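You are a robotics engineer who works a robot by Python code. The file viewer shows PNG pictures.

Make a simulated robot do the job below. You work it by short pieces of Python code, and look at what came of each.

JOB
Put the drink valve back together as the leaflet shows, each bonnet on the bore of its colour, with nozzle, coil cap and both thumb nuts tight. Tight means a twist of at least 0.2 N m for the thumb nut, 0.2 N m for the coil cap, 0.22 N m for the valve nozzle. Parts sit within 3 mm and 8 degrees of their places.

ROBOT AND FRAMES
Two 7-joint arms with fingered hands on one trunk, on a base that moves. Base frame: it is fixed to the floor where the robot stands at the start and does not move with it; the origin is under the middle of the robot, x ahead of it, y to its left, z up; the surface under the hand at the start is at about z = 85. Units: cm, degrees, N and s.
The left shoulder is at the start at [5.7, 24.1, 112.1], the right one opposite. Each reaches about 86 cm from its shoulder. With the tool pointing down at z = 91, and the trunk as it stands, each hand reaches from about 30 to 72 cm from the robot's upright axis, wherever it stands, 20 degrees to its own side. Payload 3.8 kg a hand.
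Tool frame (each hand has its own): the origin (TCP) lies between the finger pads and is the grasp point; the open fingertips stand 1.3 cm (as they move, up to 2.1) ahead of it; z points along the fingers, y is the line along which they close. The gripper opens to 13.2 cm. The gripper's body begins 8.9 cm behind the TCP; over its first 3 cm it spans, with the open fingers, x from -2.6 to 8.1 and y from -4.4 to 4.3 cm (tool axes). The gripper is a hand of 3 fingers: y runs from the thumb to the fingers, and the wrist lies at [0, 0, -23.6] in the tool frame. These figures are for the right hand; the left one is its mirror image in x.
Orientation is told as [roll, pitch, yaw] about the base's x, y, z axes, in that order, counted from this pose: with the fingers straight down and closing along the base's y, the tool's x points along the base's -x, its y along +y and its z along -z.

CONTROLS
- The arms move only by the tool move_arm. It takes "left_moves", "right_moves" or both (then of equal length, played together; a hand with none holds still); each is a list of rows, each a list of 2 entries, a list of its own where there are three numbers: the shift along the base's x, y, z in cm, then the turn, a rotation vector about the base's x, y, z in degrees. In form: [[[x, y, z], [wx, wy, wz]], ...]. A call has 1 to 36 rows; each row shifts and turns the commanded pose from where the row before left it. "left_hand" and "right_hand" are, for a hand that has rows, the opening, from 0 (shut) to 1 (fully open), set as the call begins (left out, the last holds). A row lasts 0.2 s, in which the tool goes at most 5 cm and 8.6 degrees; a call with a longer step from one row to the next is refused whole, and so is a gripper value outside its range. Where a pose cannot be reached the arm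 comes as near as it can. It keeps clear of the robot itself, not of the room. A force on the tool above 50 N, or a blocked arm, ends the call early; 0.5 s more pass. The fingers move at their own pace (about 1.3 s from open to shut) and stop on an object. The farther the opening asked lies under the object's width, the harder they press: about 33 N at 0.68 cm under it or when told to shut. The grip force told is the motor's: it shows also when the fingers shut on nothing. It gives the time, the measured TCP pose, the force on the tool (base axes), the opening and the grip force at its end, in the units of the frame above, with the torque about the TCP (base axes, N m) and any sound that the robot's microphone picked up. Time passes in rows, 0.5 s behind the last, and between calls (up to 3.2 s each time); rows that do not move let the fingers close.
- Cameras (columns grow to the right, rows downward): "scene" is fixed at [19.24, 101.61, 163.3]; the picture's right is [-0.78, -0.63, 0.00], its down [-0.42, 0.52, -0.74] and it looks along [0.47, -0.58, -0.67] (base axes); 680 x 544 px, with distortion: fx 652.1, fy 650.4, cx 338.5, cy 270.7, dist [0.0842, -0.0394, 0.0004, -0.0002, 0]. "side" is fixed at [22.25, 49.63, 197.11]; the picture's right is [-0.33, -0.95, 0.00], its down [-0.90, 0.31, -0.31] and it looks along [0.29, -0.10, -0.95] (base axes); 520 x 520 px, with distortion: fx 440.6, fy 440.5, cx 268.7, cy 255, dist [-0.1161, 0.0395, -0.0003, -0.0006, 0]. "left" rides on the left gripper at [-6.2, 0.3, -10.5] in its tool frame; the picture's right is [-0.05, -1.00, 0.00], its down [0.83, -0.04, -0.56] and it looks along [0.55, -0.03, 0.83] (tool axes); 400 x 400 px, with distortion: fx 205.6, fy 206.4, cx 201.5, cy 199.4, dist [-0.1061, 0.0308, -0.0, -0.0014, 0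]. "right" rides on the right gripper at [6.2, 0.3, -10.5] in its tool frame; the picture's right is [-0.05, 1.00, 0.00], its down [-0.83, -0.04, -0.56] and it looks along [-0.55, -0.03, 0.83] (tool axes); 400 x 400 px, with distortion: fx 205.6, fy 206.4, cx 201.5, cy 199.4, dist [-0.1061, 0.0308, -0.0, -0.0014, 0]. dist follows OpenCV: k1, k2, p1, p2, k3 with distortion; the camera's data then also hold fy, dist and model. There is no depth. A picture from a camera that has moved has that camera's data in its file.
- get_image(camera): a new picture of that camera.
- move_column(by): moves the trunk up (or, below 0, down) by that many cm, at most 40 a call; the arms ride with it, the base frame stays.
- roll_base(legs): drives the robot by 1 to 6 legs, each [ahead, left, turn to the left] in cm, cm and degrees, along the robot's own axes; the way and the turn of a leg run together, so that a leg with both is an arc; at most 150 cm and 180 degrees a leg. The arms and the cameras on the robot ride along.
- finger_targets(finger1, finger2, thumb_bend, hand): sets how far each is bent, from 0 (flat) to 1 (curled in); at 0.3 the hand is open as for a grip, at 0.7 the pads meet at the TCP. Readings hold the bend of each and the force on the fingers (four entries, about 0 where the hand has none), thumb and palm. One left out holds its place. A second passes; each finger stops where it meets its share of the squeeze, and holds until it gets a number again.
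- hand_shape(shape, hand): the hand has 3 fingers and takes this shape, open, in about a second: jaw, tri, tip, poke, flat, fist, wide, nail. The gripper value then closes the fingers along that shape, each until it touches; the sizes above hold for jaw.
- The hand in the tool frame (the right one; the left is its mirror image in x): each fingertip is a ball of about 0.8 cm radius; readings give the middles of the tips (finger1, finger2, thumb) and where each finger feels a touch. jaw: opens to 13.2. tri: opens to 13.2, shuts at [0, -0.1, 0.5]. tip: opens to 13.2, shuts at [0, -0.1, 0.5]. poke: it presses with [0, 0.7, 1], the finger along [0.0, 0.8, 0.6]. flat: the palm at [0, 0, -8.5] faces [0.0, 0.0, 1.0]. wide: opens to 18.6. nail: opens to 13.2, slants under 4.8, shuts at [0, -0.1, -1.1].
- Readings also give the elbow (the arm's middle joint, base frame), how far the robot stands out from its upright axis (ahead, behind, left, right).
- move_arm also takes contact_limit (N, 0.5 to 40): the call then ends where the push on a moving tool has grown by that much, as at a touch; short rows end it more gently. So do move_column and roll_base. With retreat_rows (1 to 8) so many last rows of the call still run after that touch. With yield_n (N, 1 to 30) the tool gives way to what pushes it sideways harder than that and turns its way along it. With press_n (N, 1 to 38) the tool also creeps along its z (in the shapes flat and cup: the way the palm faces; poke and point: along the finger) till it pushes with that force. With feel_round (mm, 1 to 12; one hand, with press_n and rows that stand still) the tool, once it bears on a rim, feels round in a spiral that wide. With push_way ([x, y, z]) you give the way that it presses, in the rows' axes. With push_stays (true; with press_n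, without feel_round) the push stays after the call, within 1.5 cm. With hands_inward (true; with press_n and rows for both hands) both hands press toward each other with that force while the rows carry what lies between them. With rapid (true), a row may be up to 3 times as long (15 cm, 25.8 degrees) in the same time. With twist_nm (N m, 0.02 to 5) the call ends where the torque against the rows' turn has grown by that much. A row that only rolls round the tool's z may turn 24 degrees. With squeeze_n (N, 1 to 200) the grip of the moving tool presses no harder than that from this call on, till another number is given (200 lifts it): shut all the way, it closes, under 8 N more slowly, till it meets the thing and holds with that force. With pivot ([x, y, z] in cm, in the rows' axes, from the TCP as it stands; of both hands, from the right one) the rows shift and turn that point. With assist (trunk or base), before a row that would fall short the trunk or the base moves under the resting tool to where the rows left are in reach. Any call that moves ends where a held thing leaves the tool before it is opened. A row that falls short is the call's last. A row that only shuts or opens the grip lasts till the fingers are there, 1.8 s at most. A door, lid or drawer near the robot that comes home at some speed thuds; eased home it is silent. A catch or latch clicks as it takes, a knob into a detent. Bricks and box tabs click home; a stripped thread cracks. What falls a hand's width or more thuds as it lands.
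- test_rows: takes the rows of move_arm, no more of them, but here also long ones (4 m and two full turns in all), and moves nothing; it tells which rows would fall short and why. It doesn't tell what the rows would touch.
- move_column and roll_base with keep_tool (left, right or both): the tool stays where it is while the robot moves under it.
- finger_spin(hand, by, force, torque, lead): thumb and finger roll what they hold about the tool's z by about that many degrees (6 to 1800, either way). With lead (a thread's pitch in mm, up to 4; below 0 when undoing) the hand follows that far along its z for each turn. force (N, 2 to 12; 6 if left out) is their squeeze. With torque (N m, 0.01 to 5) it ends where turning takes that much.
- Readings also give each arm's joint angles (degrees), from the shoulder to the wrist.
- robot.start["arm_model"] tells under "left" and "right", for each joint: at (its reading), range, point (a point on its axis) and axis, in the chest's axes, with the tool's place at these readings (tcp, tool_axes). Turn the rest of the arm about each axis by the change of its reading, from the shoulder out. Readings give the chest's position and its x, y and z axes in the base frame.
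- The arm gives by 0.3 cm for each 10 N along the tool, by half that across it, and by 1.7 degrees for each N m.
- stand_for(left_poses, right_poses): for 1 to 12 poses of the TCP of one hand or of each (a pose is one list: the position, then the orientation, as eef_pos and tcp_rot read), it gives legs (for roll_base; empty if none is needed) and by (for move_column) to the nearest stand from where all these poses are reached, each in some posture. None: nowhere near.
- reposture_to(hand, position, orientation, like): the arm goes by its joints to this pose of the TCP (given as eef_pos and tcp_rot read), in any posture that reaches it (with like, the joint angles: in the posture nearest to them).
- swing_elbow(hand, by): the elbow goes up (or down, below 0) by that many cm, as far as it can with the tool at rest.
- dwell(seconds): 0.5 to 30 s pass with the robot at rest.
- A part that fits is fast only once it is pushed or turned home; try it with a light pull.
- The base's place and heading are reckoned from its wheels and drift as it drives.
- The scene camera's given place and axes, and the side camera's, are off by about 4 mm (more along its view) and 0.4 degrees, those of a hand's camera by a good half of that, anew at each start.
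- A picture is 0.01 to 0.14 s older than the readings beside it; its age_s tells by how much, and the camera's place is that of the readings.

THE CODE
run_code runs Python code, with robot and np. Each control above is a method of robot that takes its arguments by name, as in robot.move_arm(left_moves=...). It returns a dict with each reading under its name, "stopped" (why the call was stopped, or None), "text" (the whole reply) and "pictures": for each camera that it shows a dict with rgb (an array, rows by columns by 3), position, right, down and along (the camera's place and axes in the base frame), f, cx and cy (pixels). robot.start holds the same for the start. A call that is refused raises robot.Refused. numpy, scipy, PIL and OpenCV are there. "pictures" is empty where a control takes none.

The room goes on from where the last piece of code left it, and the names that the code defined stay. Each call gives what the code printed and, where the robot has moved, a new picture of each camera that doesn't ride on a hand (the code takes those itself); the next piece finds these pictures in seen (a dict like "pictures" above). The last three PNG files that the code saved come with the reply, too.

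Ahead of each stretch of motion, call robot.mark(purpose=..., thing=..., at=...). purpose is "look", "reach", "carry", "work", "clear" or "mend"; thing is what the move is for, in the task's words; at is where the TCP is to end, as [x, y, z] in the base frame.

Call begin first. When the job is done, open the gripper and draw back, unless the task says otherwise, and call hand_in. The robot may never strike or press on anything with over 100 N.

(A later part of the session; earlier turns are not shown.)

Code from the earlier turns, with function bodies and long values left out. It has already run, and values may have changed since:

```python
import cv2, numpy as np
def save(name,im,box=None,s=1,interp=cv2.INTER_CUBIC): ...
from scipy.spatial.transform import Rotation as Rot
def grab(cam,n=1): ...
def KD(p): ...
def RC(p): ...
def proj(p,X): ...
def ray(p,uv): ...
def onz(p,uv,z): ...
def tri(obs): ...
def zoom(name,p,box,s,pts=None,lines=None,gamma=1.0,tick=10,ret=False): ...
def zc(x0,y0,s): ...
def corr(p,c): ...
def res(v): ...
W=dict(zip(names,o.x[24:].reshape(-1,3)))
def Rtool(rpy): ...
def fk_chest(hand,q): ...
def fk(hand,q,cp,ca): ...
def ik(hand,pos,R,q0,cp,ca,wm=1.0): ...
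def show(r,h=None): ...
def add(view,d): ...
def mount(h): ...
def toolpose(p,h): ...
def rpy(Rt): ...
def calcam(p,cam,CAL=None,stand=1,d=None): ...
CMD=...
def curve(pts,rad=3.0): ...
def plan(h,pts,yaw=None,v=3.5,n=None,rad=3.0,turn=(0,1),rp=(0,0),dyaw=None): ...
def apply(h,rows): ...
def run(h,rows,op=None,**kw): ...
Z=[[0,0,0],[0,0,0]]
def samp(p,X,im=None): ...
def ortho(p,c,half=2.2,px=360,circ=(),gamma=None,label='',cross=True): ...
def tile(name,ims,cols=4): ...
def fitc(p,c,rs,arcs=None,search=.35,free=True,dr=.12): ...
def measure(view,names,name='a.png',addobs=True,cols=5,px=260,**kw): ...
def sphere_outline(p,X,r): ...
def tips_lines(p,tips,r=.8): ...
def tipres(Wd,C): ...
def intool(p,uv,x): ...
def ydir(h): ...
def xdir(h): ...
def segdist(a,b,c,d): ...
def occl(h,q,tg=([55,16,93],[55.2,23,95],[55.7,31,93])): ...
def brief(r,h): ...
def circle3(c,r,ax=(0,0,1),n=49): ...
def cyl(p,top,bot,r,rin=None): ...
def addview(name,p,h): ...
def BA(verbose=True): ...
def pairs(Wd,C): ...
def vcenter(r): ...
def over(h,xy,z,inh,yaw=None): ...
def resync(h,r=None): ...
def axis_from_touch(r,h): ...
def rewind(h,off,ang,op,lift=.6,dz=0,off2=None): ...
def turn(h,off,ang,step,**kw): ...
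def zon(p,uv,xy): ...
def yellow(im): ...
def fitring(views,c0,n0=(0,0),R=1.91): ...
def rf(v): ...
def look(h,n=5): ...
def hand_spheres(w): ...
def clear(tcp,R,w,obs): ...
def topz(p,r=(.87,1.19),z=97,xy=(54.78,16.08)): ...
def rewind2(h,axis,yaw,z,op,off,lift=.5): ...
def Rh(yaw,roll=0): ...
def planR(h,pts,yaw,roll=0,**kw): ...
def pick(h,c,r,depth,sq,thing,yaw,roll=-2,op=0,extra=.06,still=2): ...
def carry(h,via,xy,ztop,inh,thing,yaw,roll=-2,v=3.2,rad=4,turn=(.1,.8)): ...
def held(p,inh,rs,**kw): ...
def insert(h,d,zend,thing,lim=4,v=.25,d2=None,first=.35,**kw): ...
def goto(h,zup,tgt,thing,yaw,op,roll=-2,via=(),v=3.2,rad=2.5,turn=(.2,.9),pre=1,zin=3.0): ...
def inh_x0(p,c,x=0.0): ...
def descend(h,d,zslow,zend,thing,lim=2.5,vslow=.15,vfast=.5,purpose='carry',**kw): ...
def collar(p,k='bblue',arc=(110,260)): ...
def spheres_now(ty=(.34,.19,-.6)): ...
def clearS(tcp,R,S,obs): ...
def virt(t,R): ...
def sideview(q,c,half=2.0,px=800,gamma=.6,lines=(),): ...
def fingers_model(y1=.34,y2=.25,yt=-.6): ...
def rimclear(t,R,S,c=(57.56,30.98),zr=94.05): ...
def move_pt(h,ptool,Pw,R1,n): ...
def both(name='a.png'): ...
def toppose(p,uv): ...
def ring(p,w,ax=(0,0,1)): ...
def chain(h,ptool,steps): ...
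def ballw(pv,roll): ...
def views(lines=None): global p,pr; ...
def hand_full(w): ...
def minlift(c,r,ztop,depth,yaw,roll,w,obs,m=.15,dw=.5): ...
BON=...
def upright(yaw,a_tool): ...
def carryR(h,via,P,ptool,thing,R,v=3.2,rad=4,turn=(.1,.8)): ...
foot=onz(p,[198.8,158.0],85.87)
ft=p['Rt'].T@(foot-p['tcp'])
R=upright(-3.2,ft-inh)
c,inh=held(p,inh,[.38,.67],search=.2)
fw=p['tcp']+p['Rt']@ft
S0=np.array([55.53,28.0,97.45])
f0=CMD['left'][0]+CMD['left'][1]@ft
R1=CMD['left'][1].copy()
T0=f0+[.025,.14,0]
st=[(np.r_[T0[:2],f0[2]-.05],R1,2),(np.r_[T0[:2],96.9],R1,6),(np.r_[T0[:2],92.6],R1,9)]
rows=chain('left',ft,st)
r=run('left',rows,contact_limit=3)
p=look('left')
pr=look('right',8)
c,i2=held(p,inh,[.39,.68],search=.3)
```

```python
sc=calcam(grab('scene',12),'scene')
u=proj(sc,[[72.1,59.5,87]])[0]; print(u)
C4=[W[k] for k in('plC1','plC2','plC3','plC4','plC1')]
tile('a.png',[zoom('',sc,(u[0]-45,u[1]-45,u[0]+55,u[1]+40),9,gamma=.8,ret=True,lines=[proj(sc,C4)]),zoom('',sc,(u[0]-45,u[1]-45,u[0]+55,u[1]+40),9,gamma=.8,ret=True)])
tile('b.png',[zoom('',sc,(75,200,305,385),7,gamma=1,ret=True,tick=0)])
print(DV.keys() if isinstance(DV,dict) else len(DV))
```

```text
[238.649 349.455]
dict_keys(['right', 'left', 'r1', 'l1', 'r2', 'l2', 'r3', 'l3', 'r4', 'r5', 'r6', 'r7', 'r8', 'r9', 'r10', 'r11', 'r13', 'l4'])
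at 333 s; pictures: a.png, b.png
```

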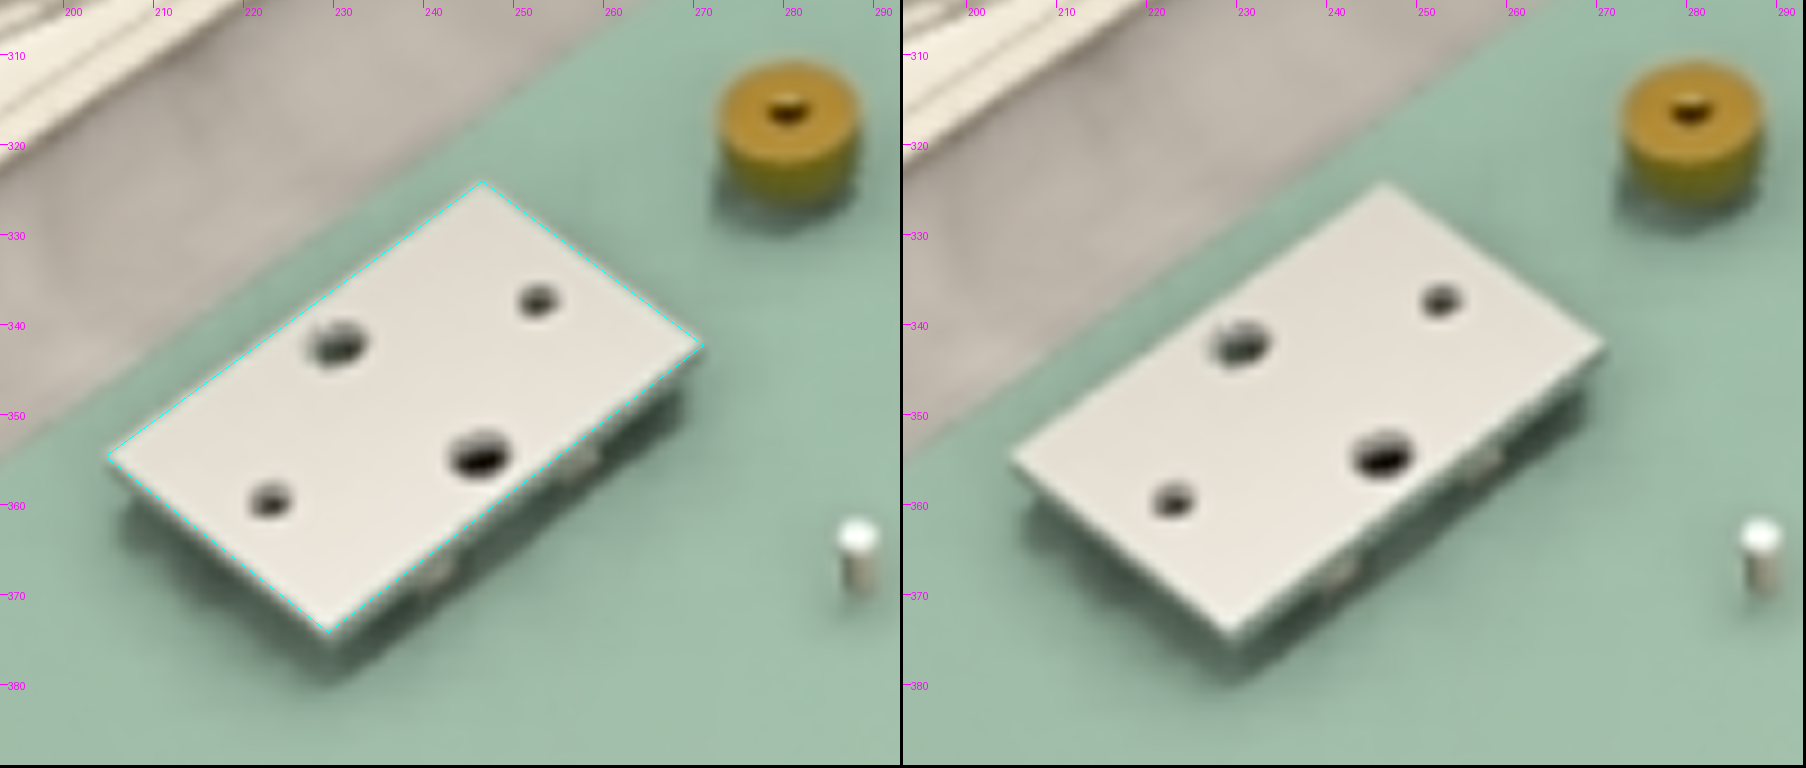

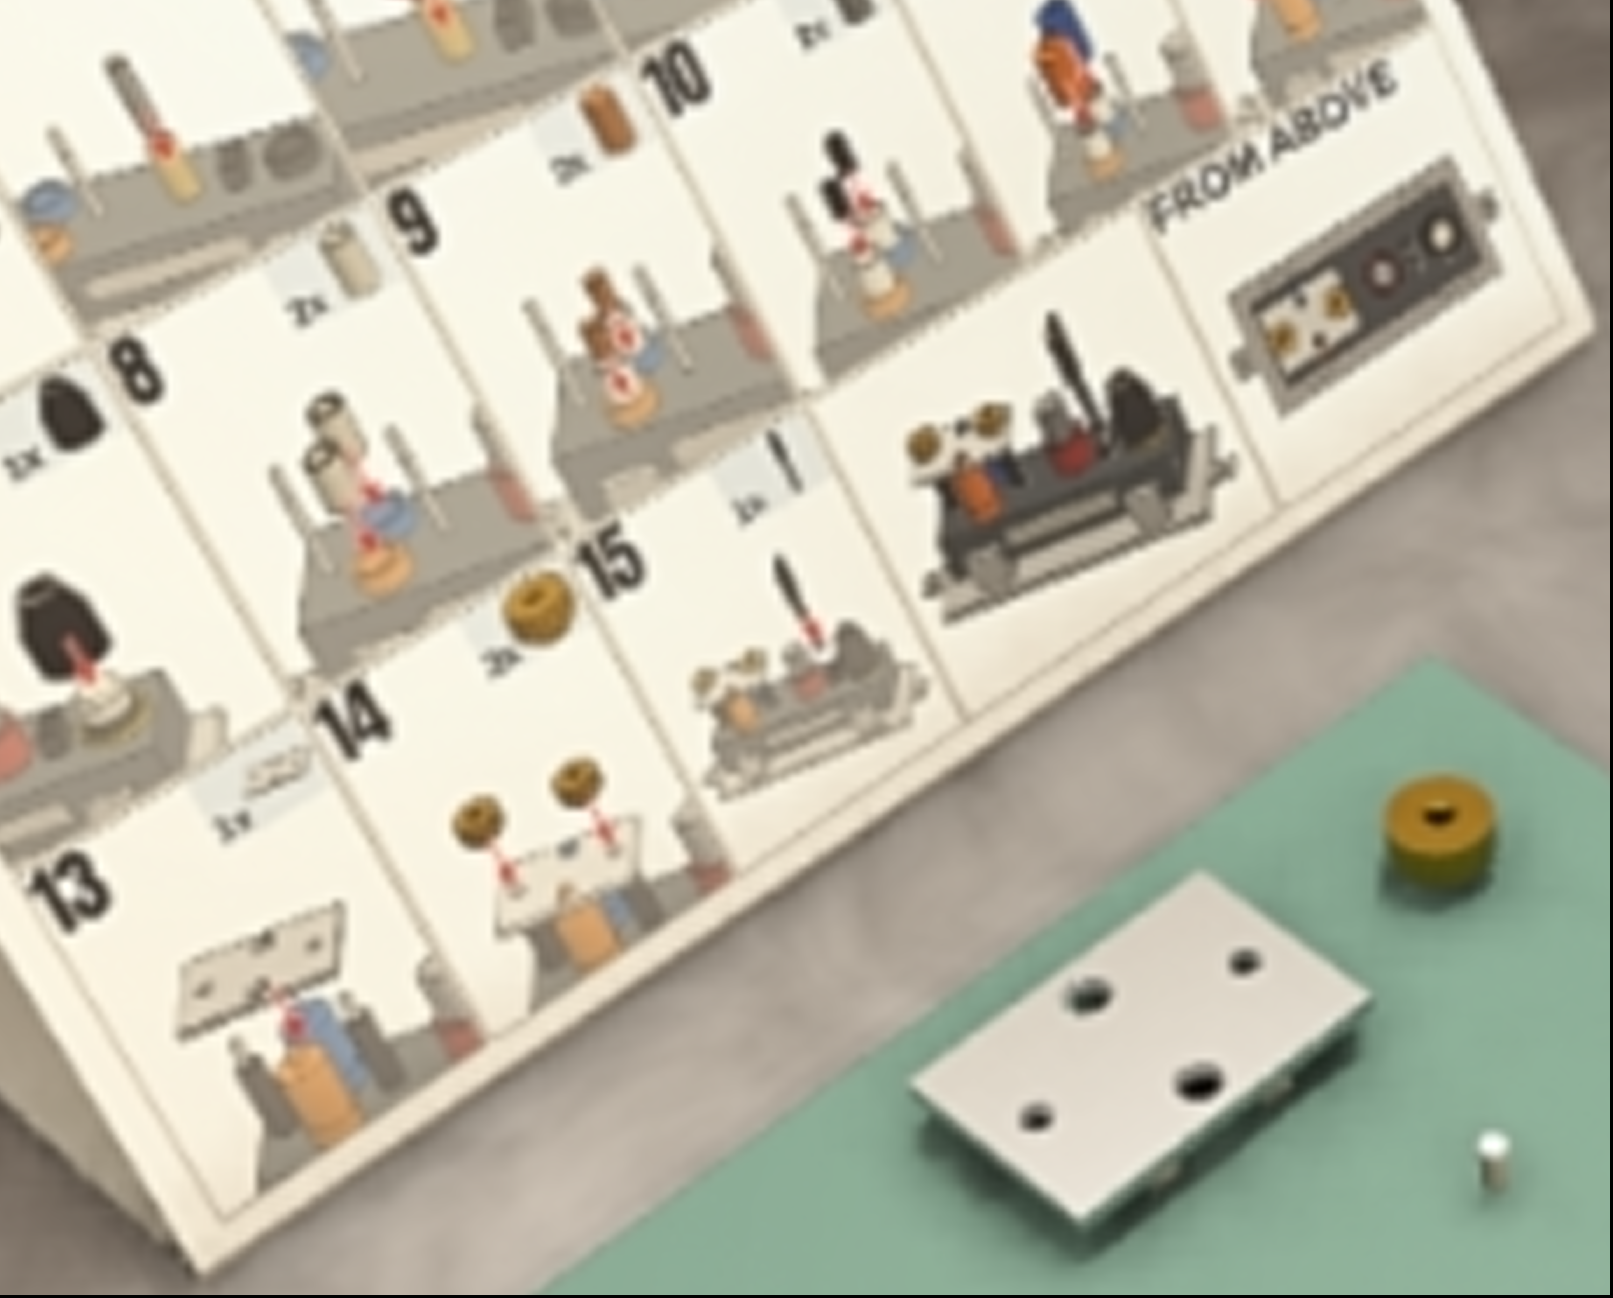

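```python
PC=np.mean([W[k] for k in('plH1','plH2','plH3','plH4')],0); print(PC)
t1=CMD['left'][0]+[0,0,3.6]
robot.mark(purpose='clear',thing='spacer',at=t1.tolist())
r=run('left',[[[0,0,.3],[0,0,0]],[[0,0,1.4],[0,0,0]],[[0,0,1.9],[0,0,0]]],op=1.8)
tgt=np.r_[PC[:2],91.3]
rows=planR('left',[[58,36,102],[70,54,97.5],tgt+[0,0,2],tgt],86.6,0,v=3.2,rad=4,turn=(.1,.85))
tt=robot.test_rows(left_moves=rows+[[[0,0,-3.9],[0,0,0]]])['text']; print(len(rows),tt[:300])
assert 'every row is in reach' in tt
robot.mark(purpose='reach',thing='plate',at=tgt.tolist())
r=run('left',rows,op=7.2)
p=look('left',10); pr=look('right',6)
H={}
for k,r_ in[('plH1',.37),('plH2',.37),('plH3',.52),('plH4',.52)]:
    H[k],rr=fitc(p,W[k],[r_],search=.25); print(k,H[k],rr)
tile('a.png',[zoom('',p,(120,80,290,250),5.5,gamma=1,ret=True,lines=[proj(p,C4)]+[proj(p,circle3(H[k],.37 if k<'plH3' else .52)) for k in H]),sideview(pr,[55.7,31,94],3.6,700,gamma=.65)])
```

```text
[72.12  59.513 87.282]
left t 333.7 pos [55.46, 27.61, 100.68] [2.6, -2.1, -3.4] cmd [ 55.29  27.64 100.65] [ 2.7 -1.9 -3.2] fk [ 55.34  27.71 100.67]
  F [-0.4, -0.1, -0.8] T [-0.03, -0.01, 0.0] w 1.69 g 0.1 ff [0.0, 0.0, 0.0, 0.1, 0.0, 0.0] tips [[-1.25, 1.77, 0.54], [1.23, 1.57, 0.46], [0.02, -1.71, 0.42]]
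  q [121.1, 48.0, -75.8, 105.9, -75.4, 92.4, -8.4] chest [14.57, 24.02, 112.53] stopped None
  > left joints allow a turn about the tool's z of: [160.0, -210.0]
17 every row is in reach
left fingertips at the last pose, as now bent (base frame): [[70.5, 60.8, 86.8], [70.5, 58.4, 86.9], [73.9, 59.4, 87.0]]
left t 337.6 pos [72.32, 59.34, 91.32] [0.2, -0.2, 86.3] cmd [72.12 59.51 91.3 ] [ 0.   0.  86.6] fk [72.19 59.33 91.38]
  F [-0.2, -0.2, -0.1] T [0.0, 0.0, 0.01] w 7.19 g 0.1 ff [0.0, 0.1, 0.0, 0.1, 0.0, 0.0] tips [[-1.18, 4.27, 0.59], [1.23, 4.22, 0.54], [0.01, -4.48, 0.39]]
  q [106.1, 69.5, -86.3, 69.9, -77.7, 83.6, 19.1] chest [14.72, 23.87, 112.24] stopped None
  > left joints allow a turn about the tool's z of: [190.0, -150.0]
plH1 [72.348 62.373 87.282] [0.347]
plH2 [71.97  56.425 87.283] [0.347]
plH3 [73.99  59.276 87.281] [0.515]
plH4 [70.324 59.489 87.282] [0.522]
at 338 s; pictures: scene, side, a.png
```

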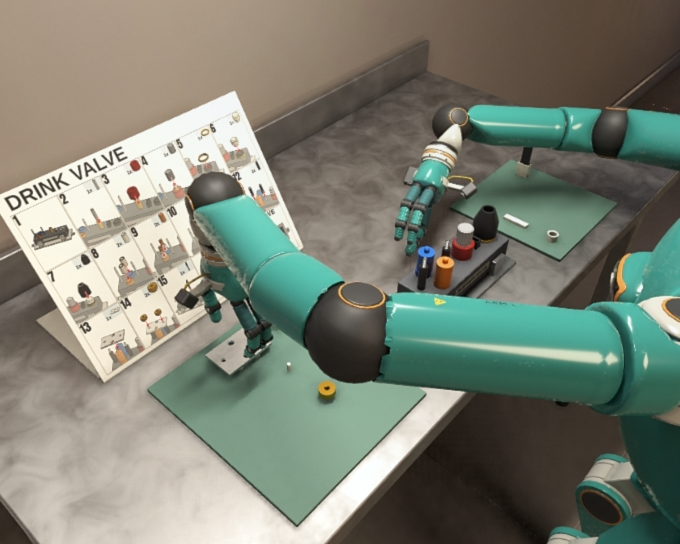

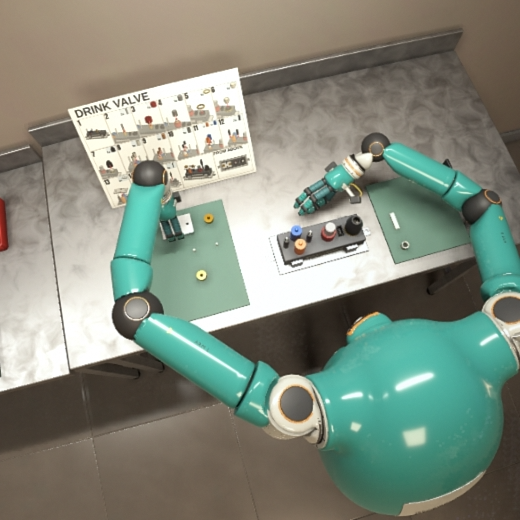

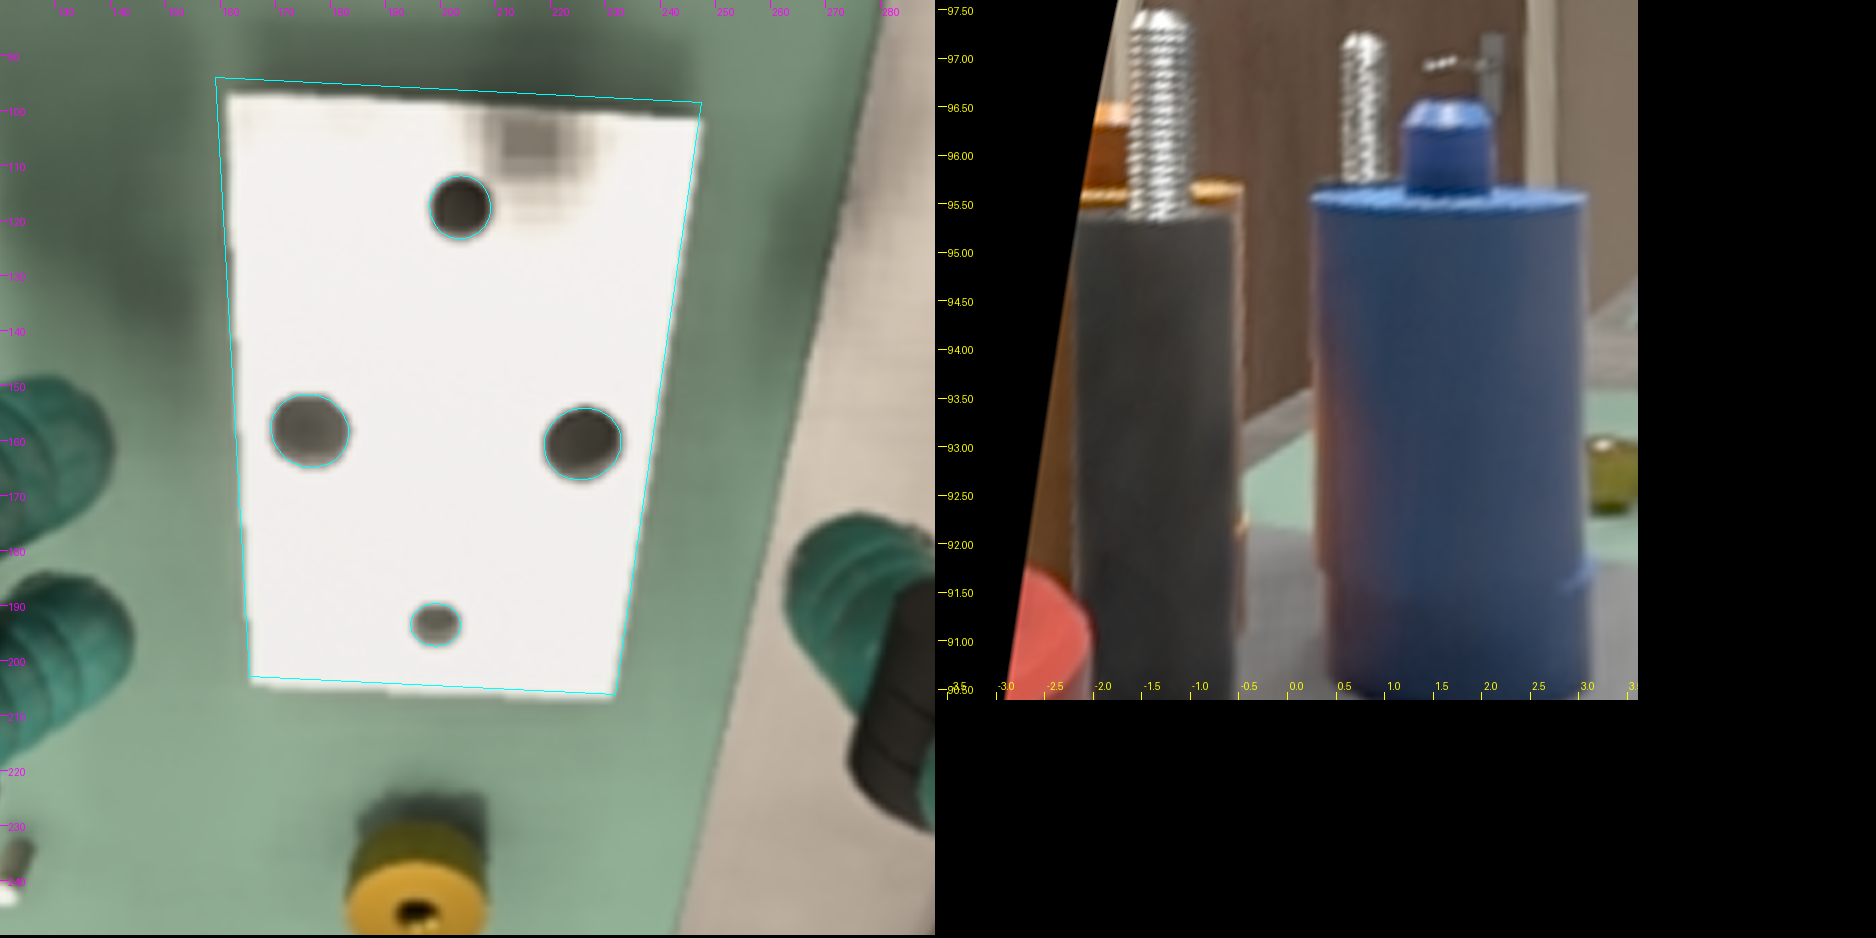

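```python
PC=np.mean(list(H.values()),0); R=Rh(86.4,-.5)
tgt=np.r_[PC[:2],87.43]-R@[0,-.05,0]; robot.mark(purpose='reach',thing='plate',at=tgt.tolist())
r=run('left',planR('left',[tgt+[0,0,1.8],tgt],86.4,-.5,v=1.3,rad=1))
r=run('left',[Z]*2,op=0,squeeze_n=10)
p=look('left',8)
def holes(p,H0,search=.25):
    H={}
    for k in H0: H[k],rr=fitc(p,H0[k],[.35 if k<'plH3' else .52],search=search)
    print({k:H[k].round(2) for k in H},'spacing',np.linalg.norm(H['plH1']-H['plH2']).round(3),np.linalg.norm(H['plH3']-H['plH4']).round(3)); return H
H=holes(p,H)
tile('a.png',[zoom('',p,(110,90,300,270),5,gamma=1,ret=True,lines=[proj(p,circle3(H[k],.35 if k<'plH3' else .52)) for k in H])])
```

```text
left t 339.0 pos [72.13, 59.56, 87.4] [0.6, 0.2, 86.4] cmd [72.11 59.39 87.43] [ 0.5  0.  86.4] fk [72.11 59.46 87.34]
  F [-0.3, -0.4, 0.1] T [0.01, 0.0, 0.0] w 7.19 g 0.1 ff [0.0, 0.0, 0.1, 0.1, 0.2, 0.0] tips [[-1.18, 4.27, 0.59], [1.23, 4.22, 0.54], [0.01, -4.48, 0.39]]
  q [102.1, 68.2, -86.6, 69.3, -78.4, 79.8, 18.9] chest [14.74, 23.87, 112.24] stopped None
  > left joints allow a turn about the tool's z of: [190.0, -150.0]
left t 340.5 pos [72.14, 59.57, 87.41] [0.6, 0.2, 86.4] cmd [72.11 59.39 87.43] [ 0.5  0.  86.4] fk [72.09 59.41 87.33]
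  F [0.3, 0.2, 1.0] T [-0.01, -0.01, 0.02] w 5.17 g 9.6 ff [4.4, 4.2, 0.1, 0.0, 8.5, 0.1] tips [[-1.19, 3.46, 0.48], [1.17, 3.36, 0.52], [-0.01, -3.51, 0.46]]
  q [102.1, 68.2, -86.6, 69.4, -78.4, 79.8, 18.9] chest [14.75, 23.87, 112.24] stopped None
  > left_mean force: [-0.03, -0.06, 0.06]
  > left_touch: [[-1.23, 2.86, 0.47], [1.27, 2.84, 0.53], [-0.02, -2.81, 0.33]]
  > right_mean force: [-0.1, 0.07, -0.08]
  > left joints allow a turn about the tool's z of: [190.0, -150.0]
{'plH1': array([72.35, 62.49, 87.28]), 'plH2': array([72.  , 56.39, 87.28]), 'plH3': array([74.04, 59.26, 87.28]), 'plH4': array([70.32, 59.5 , 87.28])} spacing 6.108 3.727
at 340 s; pictures: scene, side, a.png
```

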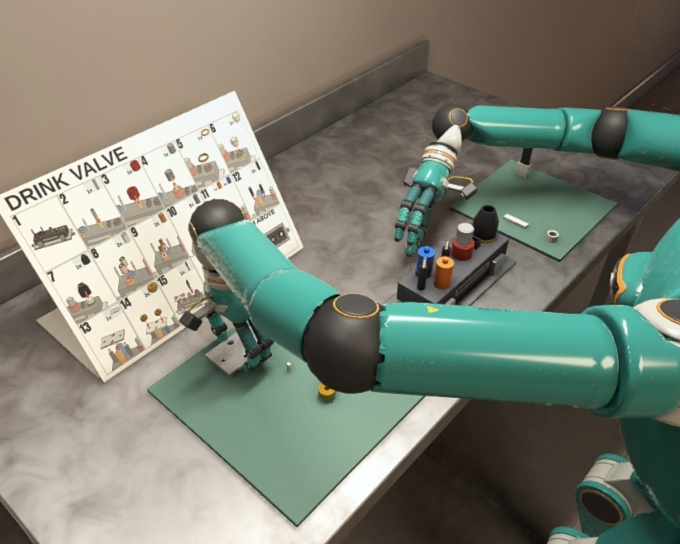

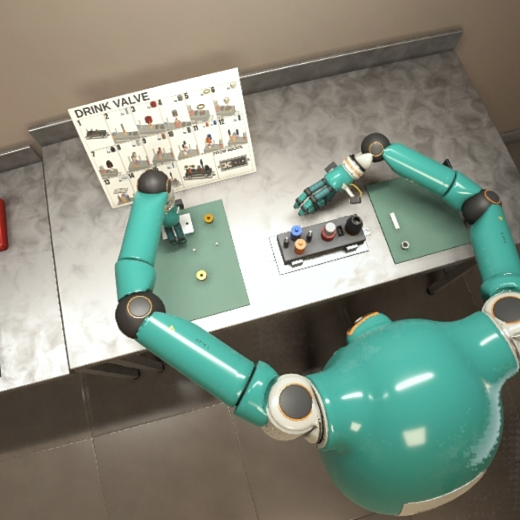

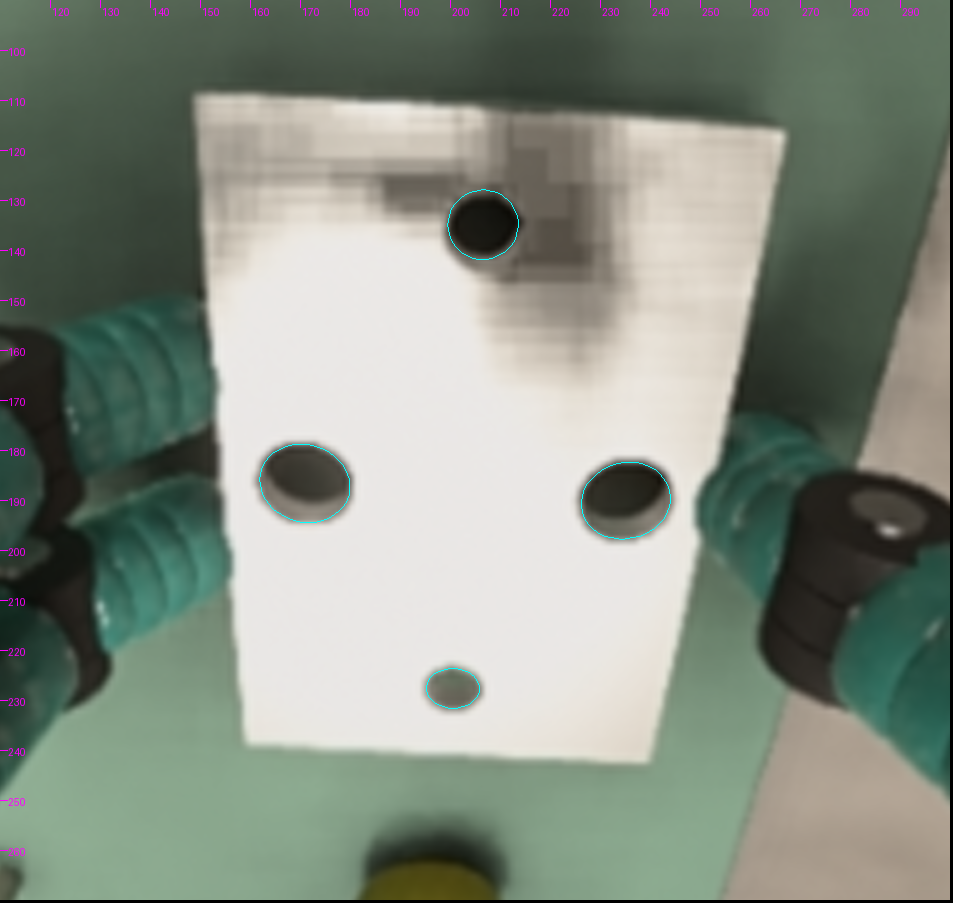

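```python
MODEL={'plH1':[0,3.02,0],'plH2':[0,-3.02,0],'plH3':[1.85,0,0],'plH4':[-1.85,0,0]}
from scipy.optimize import least_squares
def platepose(p,H,level=True):
    uv=np.array([proj(p,H[k])[0] for k in MODEL]); Mo=np.array(list(MODEL.values()),float); c0=np.mean(list(H.values()),0)
    def Rm(v): return Rot.from_euler('xyz',[0,0,v[3]] if level else [v[4],v[5],v[3]],degrees=True).as_matrix()
    o=least_squares(lambda v:(proj(p,v[:3]+Mo@Rm(v).T)-uv).ravel(),np.r_[c0,-3.3] if level else np.r_[c0,-3.3,0,0])
    print('plate',o.x.round(2),'res',np.abs(o.fun).max().round(2)); return o.x[:3],Rm(o.x)
pc,Rp=platepose(p,H); platepose(p,H,False)
pin=p['Rt'].T@(pc-p['tcp']); Rin=p['Rt'].T@Rp; print(pin)
Rw=Rot.from_euler('z',-3.15,degrees=True).as_matrix(); R=Rw@Rin.T; print(rpy(R))
TC=np.array([55.69,31.08,98.55]); tgt=TC-R@pin; e=rpy(R)
robot.mark(purpose='carry',thing='plate',at=tgt.tolist())
p0=CMD['left'][0].copy(); pre=[[[0,0,.4],[0,0,0]],[[0,0,.8],[0,0,0]]]; CMD['left'][0]=p0+[0,0,1.2]
rows=pre+plan('left',[np.r_[p0[:2],95],[58,39,101],np.r_[tgt[:2],101],tgt],yaw=e[2],rp=(e[0],e[1]),v=2.8,rad=3); CMD['left'][0]=p0
assert 'every row is in reach' in robot.test_rows(left_moves=rows)['text']
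r=run('left',rows)
p=look('left',10); pr=look('right',8)
pc=p['tcp']+p['Rt']@pin; Rp=p['Rt']@Rin
H=holes(p,{k:pc+Rp@MODEL[k] for k in MODEL},.15); pc,Rp=platepose(p,H); platepose(p,H,False)
tile('a.png',[zoom('',p,(110,80,300,290),4.5,gamma=.8,ret=True,lines=[proj(p,circle3(H[k],.35 if k<'plH3' else .52)) for k in H]),sideview(pr,[56.7,29,96.5],4,900,gamma=.65)])
```

```text
plate [72.17 59.49 87.41 -3.41] res 0.54
plate [72.17 59.5  87.43 -3.33  0.3  -0.61] res 0.45
[ 0.021 -0.08  -0.037]
[ 0.533  0.154 86.722]
left t 344.7 pos [55.64, 31.03, 98.43] [0.6, 0.2, 86.4] cmd [55.61 31.11 98.51] [ 0.5  0.2 86.7] fk [55.57 31.04 98.37]
  F [0.9, 0.2, -1.1] T [-0.01, -0.01, 0.01] w 5.14 g 10.0 ff [4.8, 4.3, 0.0, 0.0, 9.2, 0.2] tips [[-1.23, 3.29, 0.49], [1.28, 3.29, 0.51], [-0.01, -3.51, 0.46]]
  q [120.2, 55.1, -81.0, 109.0, -73.0, 86.0, 75.7] chest [14.61, 23.92, 112.49] stopped None
  > left_touch: [[-1.21, 2.8, 0.49], [1.2, 2.84, 0.5], [-0.07, -2.74, 0.43]]
  > left joints allow a turn about the tool's z of: [250.0, -100.0]
{'plH1': array([55.79, 34.08, 98.52]), 'plH2': array([55.43, 28.14, 98.52]), 'plH3': array([57.45, 30.94, 98.52]), 'plH4': array([53.79, 31.17, 98.53])} spacing 5.954 3.67
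plate [55.61 31.02 98.42 -3.41] res 0.55
plate [55.61 31.06 98.5  -3.33  1.2  -0.5 ] res 0.39
at 345 s; pictures: scene, side, a.png
```

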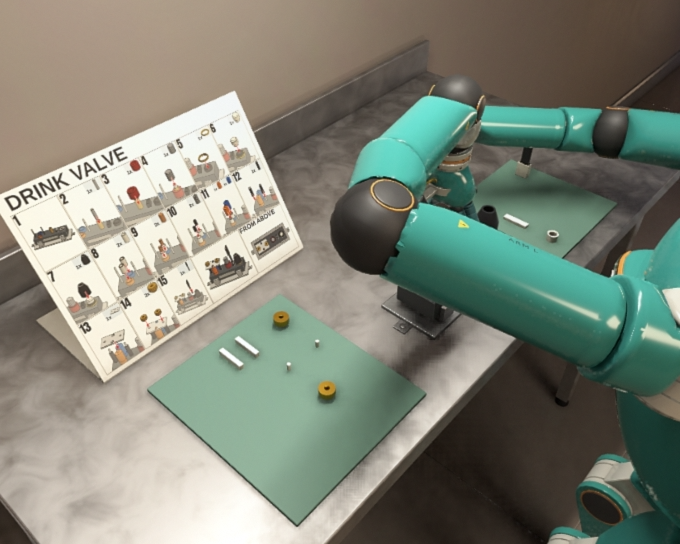

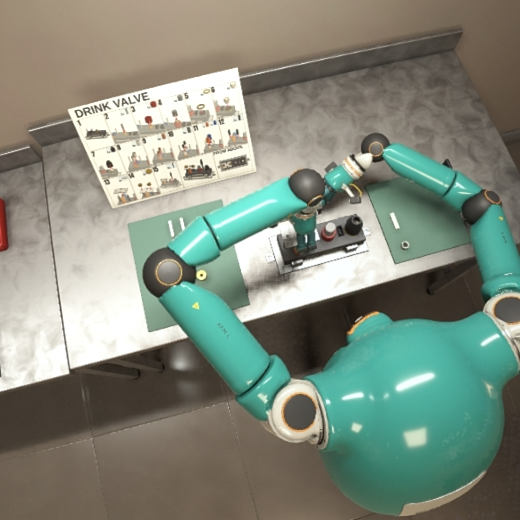

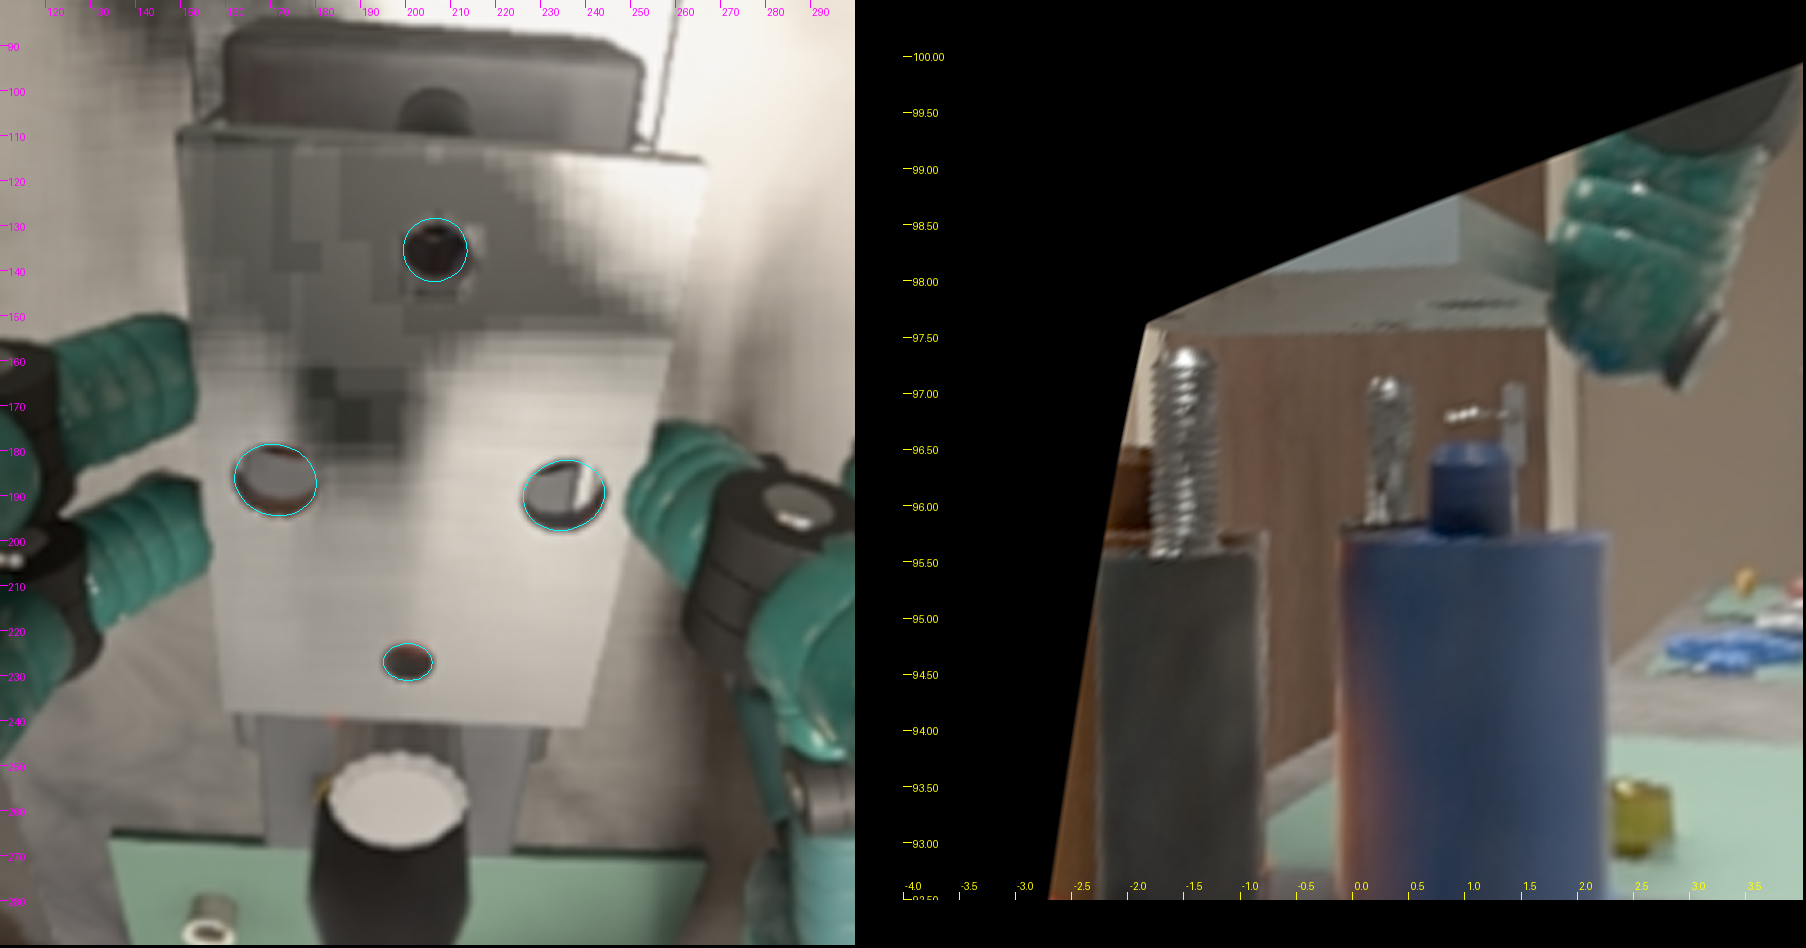

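```python
p=look('left',15)
SLt=np.array([55.86,34.10,97.45]); SRt=np.array([55.53,28.08,97.45])
cs,_=fitc(p,np.r_[SLt[:2],91.0],[.66],arcs=[(100,260)],search=.25,free=False); print('spacer L foot',cs)
cc_,rc_=fitc(p,[55.21,22.87,96.85],[1.2],search=.25); print('cap top',cc_,rc_)
L=[proj(p,circle3(SLt,.2)),proj(p,circle3(SLt-[0,0,.1],.3)),proj(p,circle3(cs,.66)),proj(p,circle3(H['plH1']-[0,0,.5],.35))]
tile('a.png',[zoom('',p,(190,95,225,150),15,gamma=.45,ret=True,lines=L),zoom('',p,(190,95,225,150),15,gamma=.45,ret=True),zoom('',p,(175,235,225,275),14,gamma=1,ret=True,lines=[proj(p,circle3(cc_,rc_[0]))])])
cor=[pc+Rp@[x,y,z] for z in(0,-.5) for x,y in[(2.82,-4.25),(2.82,4.25),(-2.82,4.25),(-2.82,-4.25),(2.82,-4.25)]]
tile('b.png',[sideview(pr,[56.7,29,97.3],2.5,900,gamma=.65,lines=[np.array(cor[:5]),np.array(cor[5:]),circle3(SLt,.3),circle3(SRt,.3),circle3(pc+Rp@[1.85,0,-.5],.52),circle3(pc+Rp@[0,3.02,-.5],.35)]),sideview(pr,[56.7,29,97.3],2.5,900,gamma=.65)])
```

```text
spacer L foot [55.879 34.131 91.   ]
cap top [55.093 22.878 96.85 ] [1.196]
at 345 s; pictures: b.png
```

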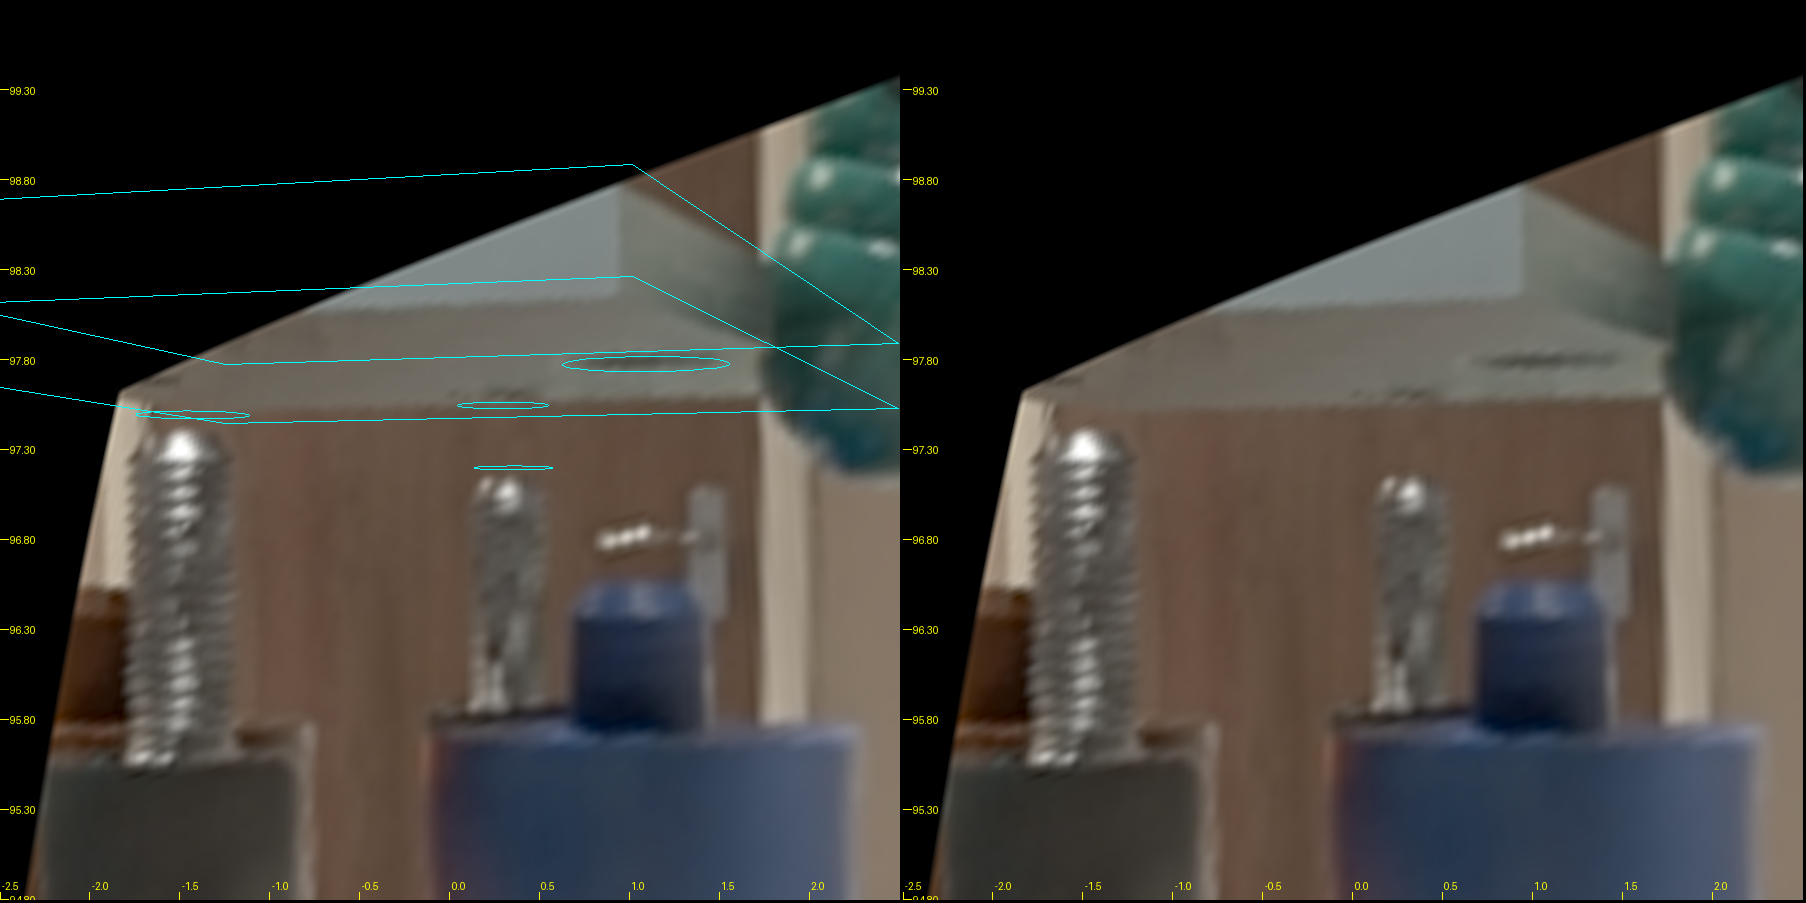

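```python
tile('a.png',[zoom('',p,(190,95,225,150),15,gamma=.45,ret=True,lines=L),zoom('',p,(190,95,225,150),15,gamma=.45,ret=True)])
```

```text
at 345 s; pictures: a.png
```

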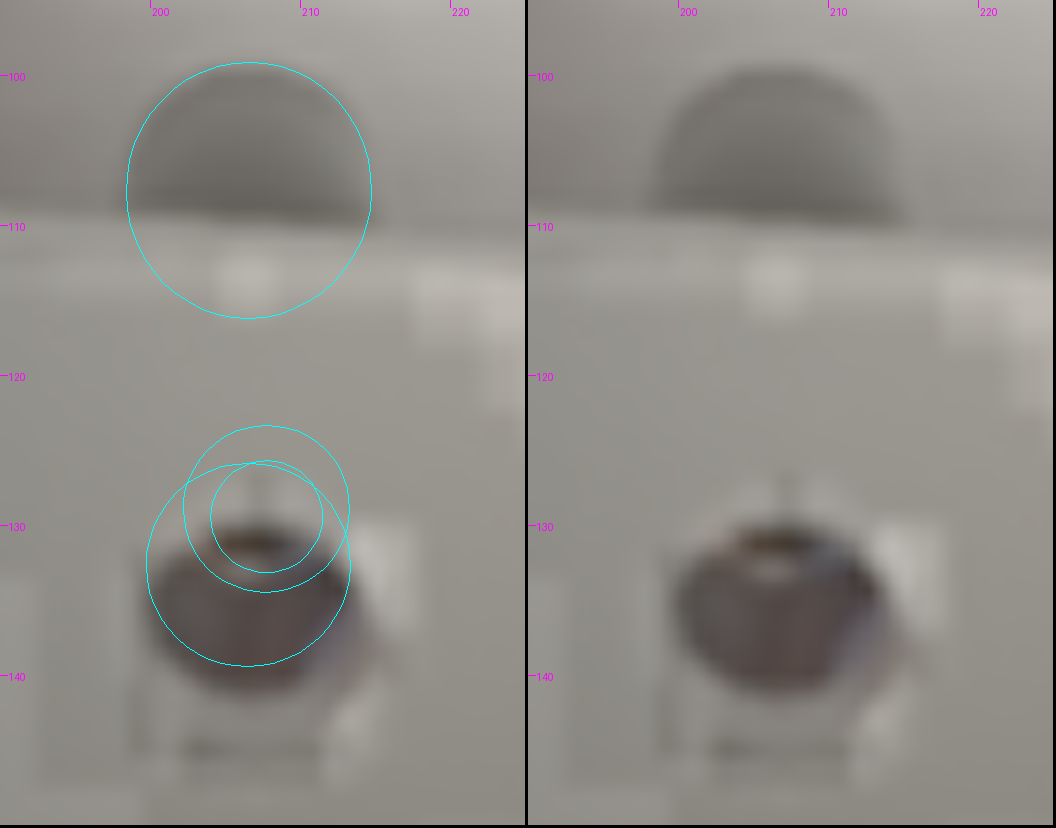

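```python
pin=p['Rt'].T@(np.array([55.61,31.06,98.47])-p['tcp']); f0=CMD['left'][0]+CMD['left'][1]@pin
R1=Rot.from_euler('x',-1.4,degrees=True).as_matrix()@CMD['left'][1]
T0=f0+[.04,.05,0]
st=[(np.r_[T0[:2],98.25],R1,2),(np.r_[T0[:2],97.5],R1,6),(np.r_[T0[:2],96.8],R1,4)]
rows=chain('left',pin,st)
robot.mark(purpose='carry',thing='plate',at=(CMD['left'][0]+np.sum([x[0] for x in rows],0)).tolist())
r=run('left',rows,contact_limit=3)
p=look('left',8); pr=look('right',8)
tile('a.png',[zoom('',p,(110,80,300,290),4.3,gamma=.8,ret=True),sideview(pr,[56.7,29,96.5],3.2,900,gamma=.65)])
```

```text
left t 347.4 pos [55.69, 31.2, 96.88] [0.5, 1.3, 86.7] cmd [55.57 31.15 96.81] [ 0.6  1.5 86.5] fk [55.67 31.19 96.8 ]
  F [0.0, 0.2, -1.5] T [0.03, -0.01, 0.01] w 5.14 g 10.0 ff [4.9, 4.5, 0.0, 0.1, 9.2, 0.0] tips [[-1.23, 3.29, 0.49], [1.28, 3.29, 0.51], [-0.01, -3.51, 0.46]]
  q [118.2, 55.8, -81.4, 110.1, -74.7, 83.7, 75.9] chest [14.6, 23.92, 112.49] stopped None
  > left_touch: [[-1.23, 2.83, 0.46], [1.16, 2.83, 0.52], [-0.08, -2.78, 0.48]]
  > left joints allow a turn about the tool's z of: [250.0, -100.0]
at 347 s; pictures: scene, side, a.png
```

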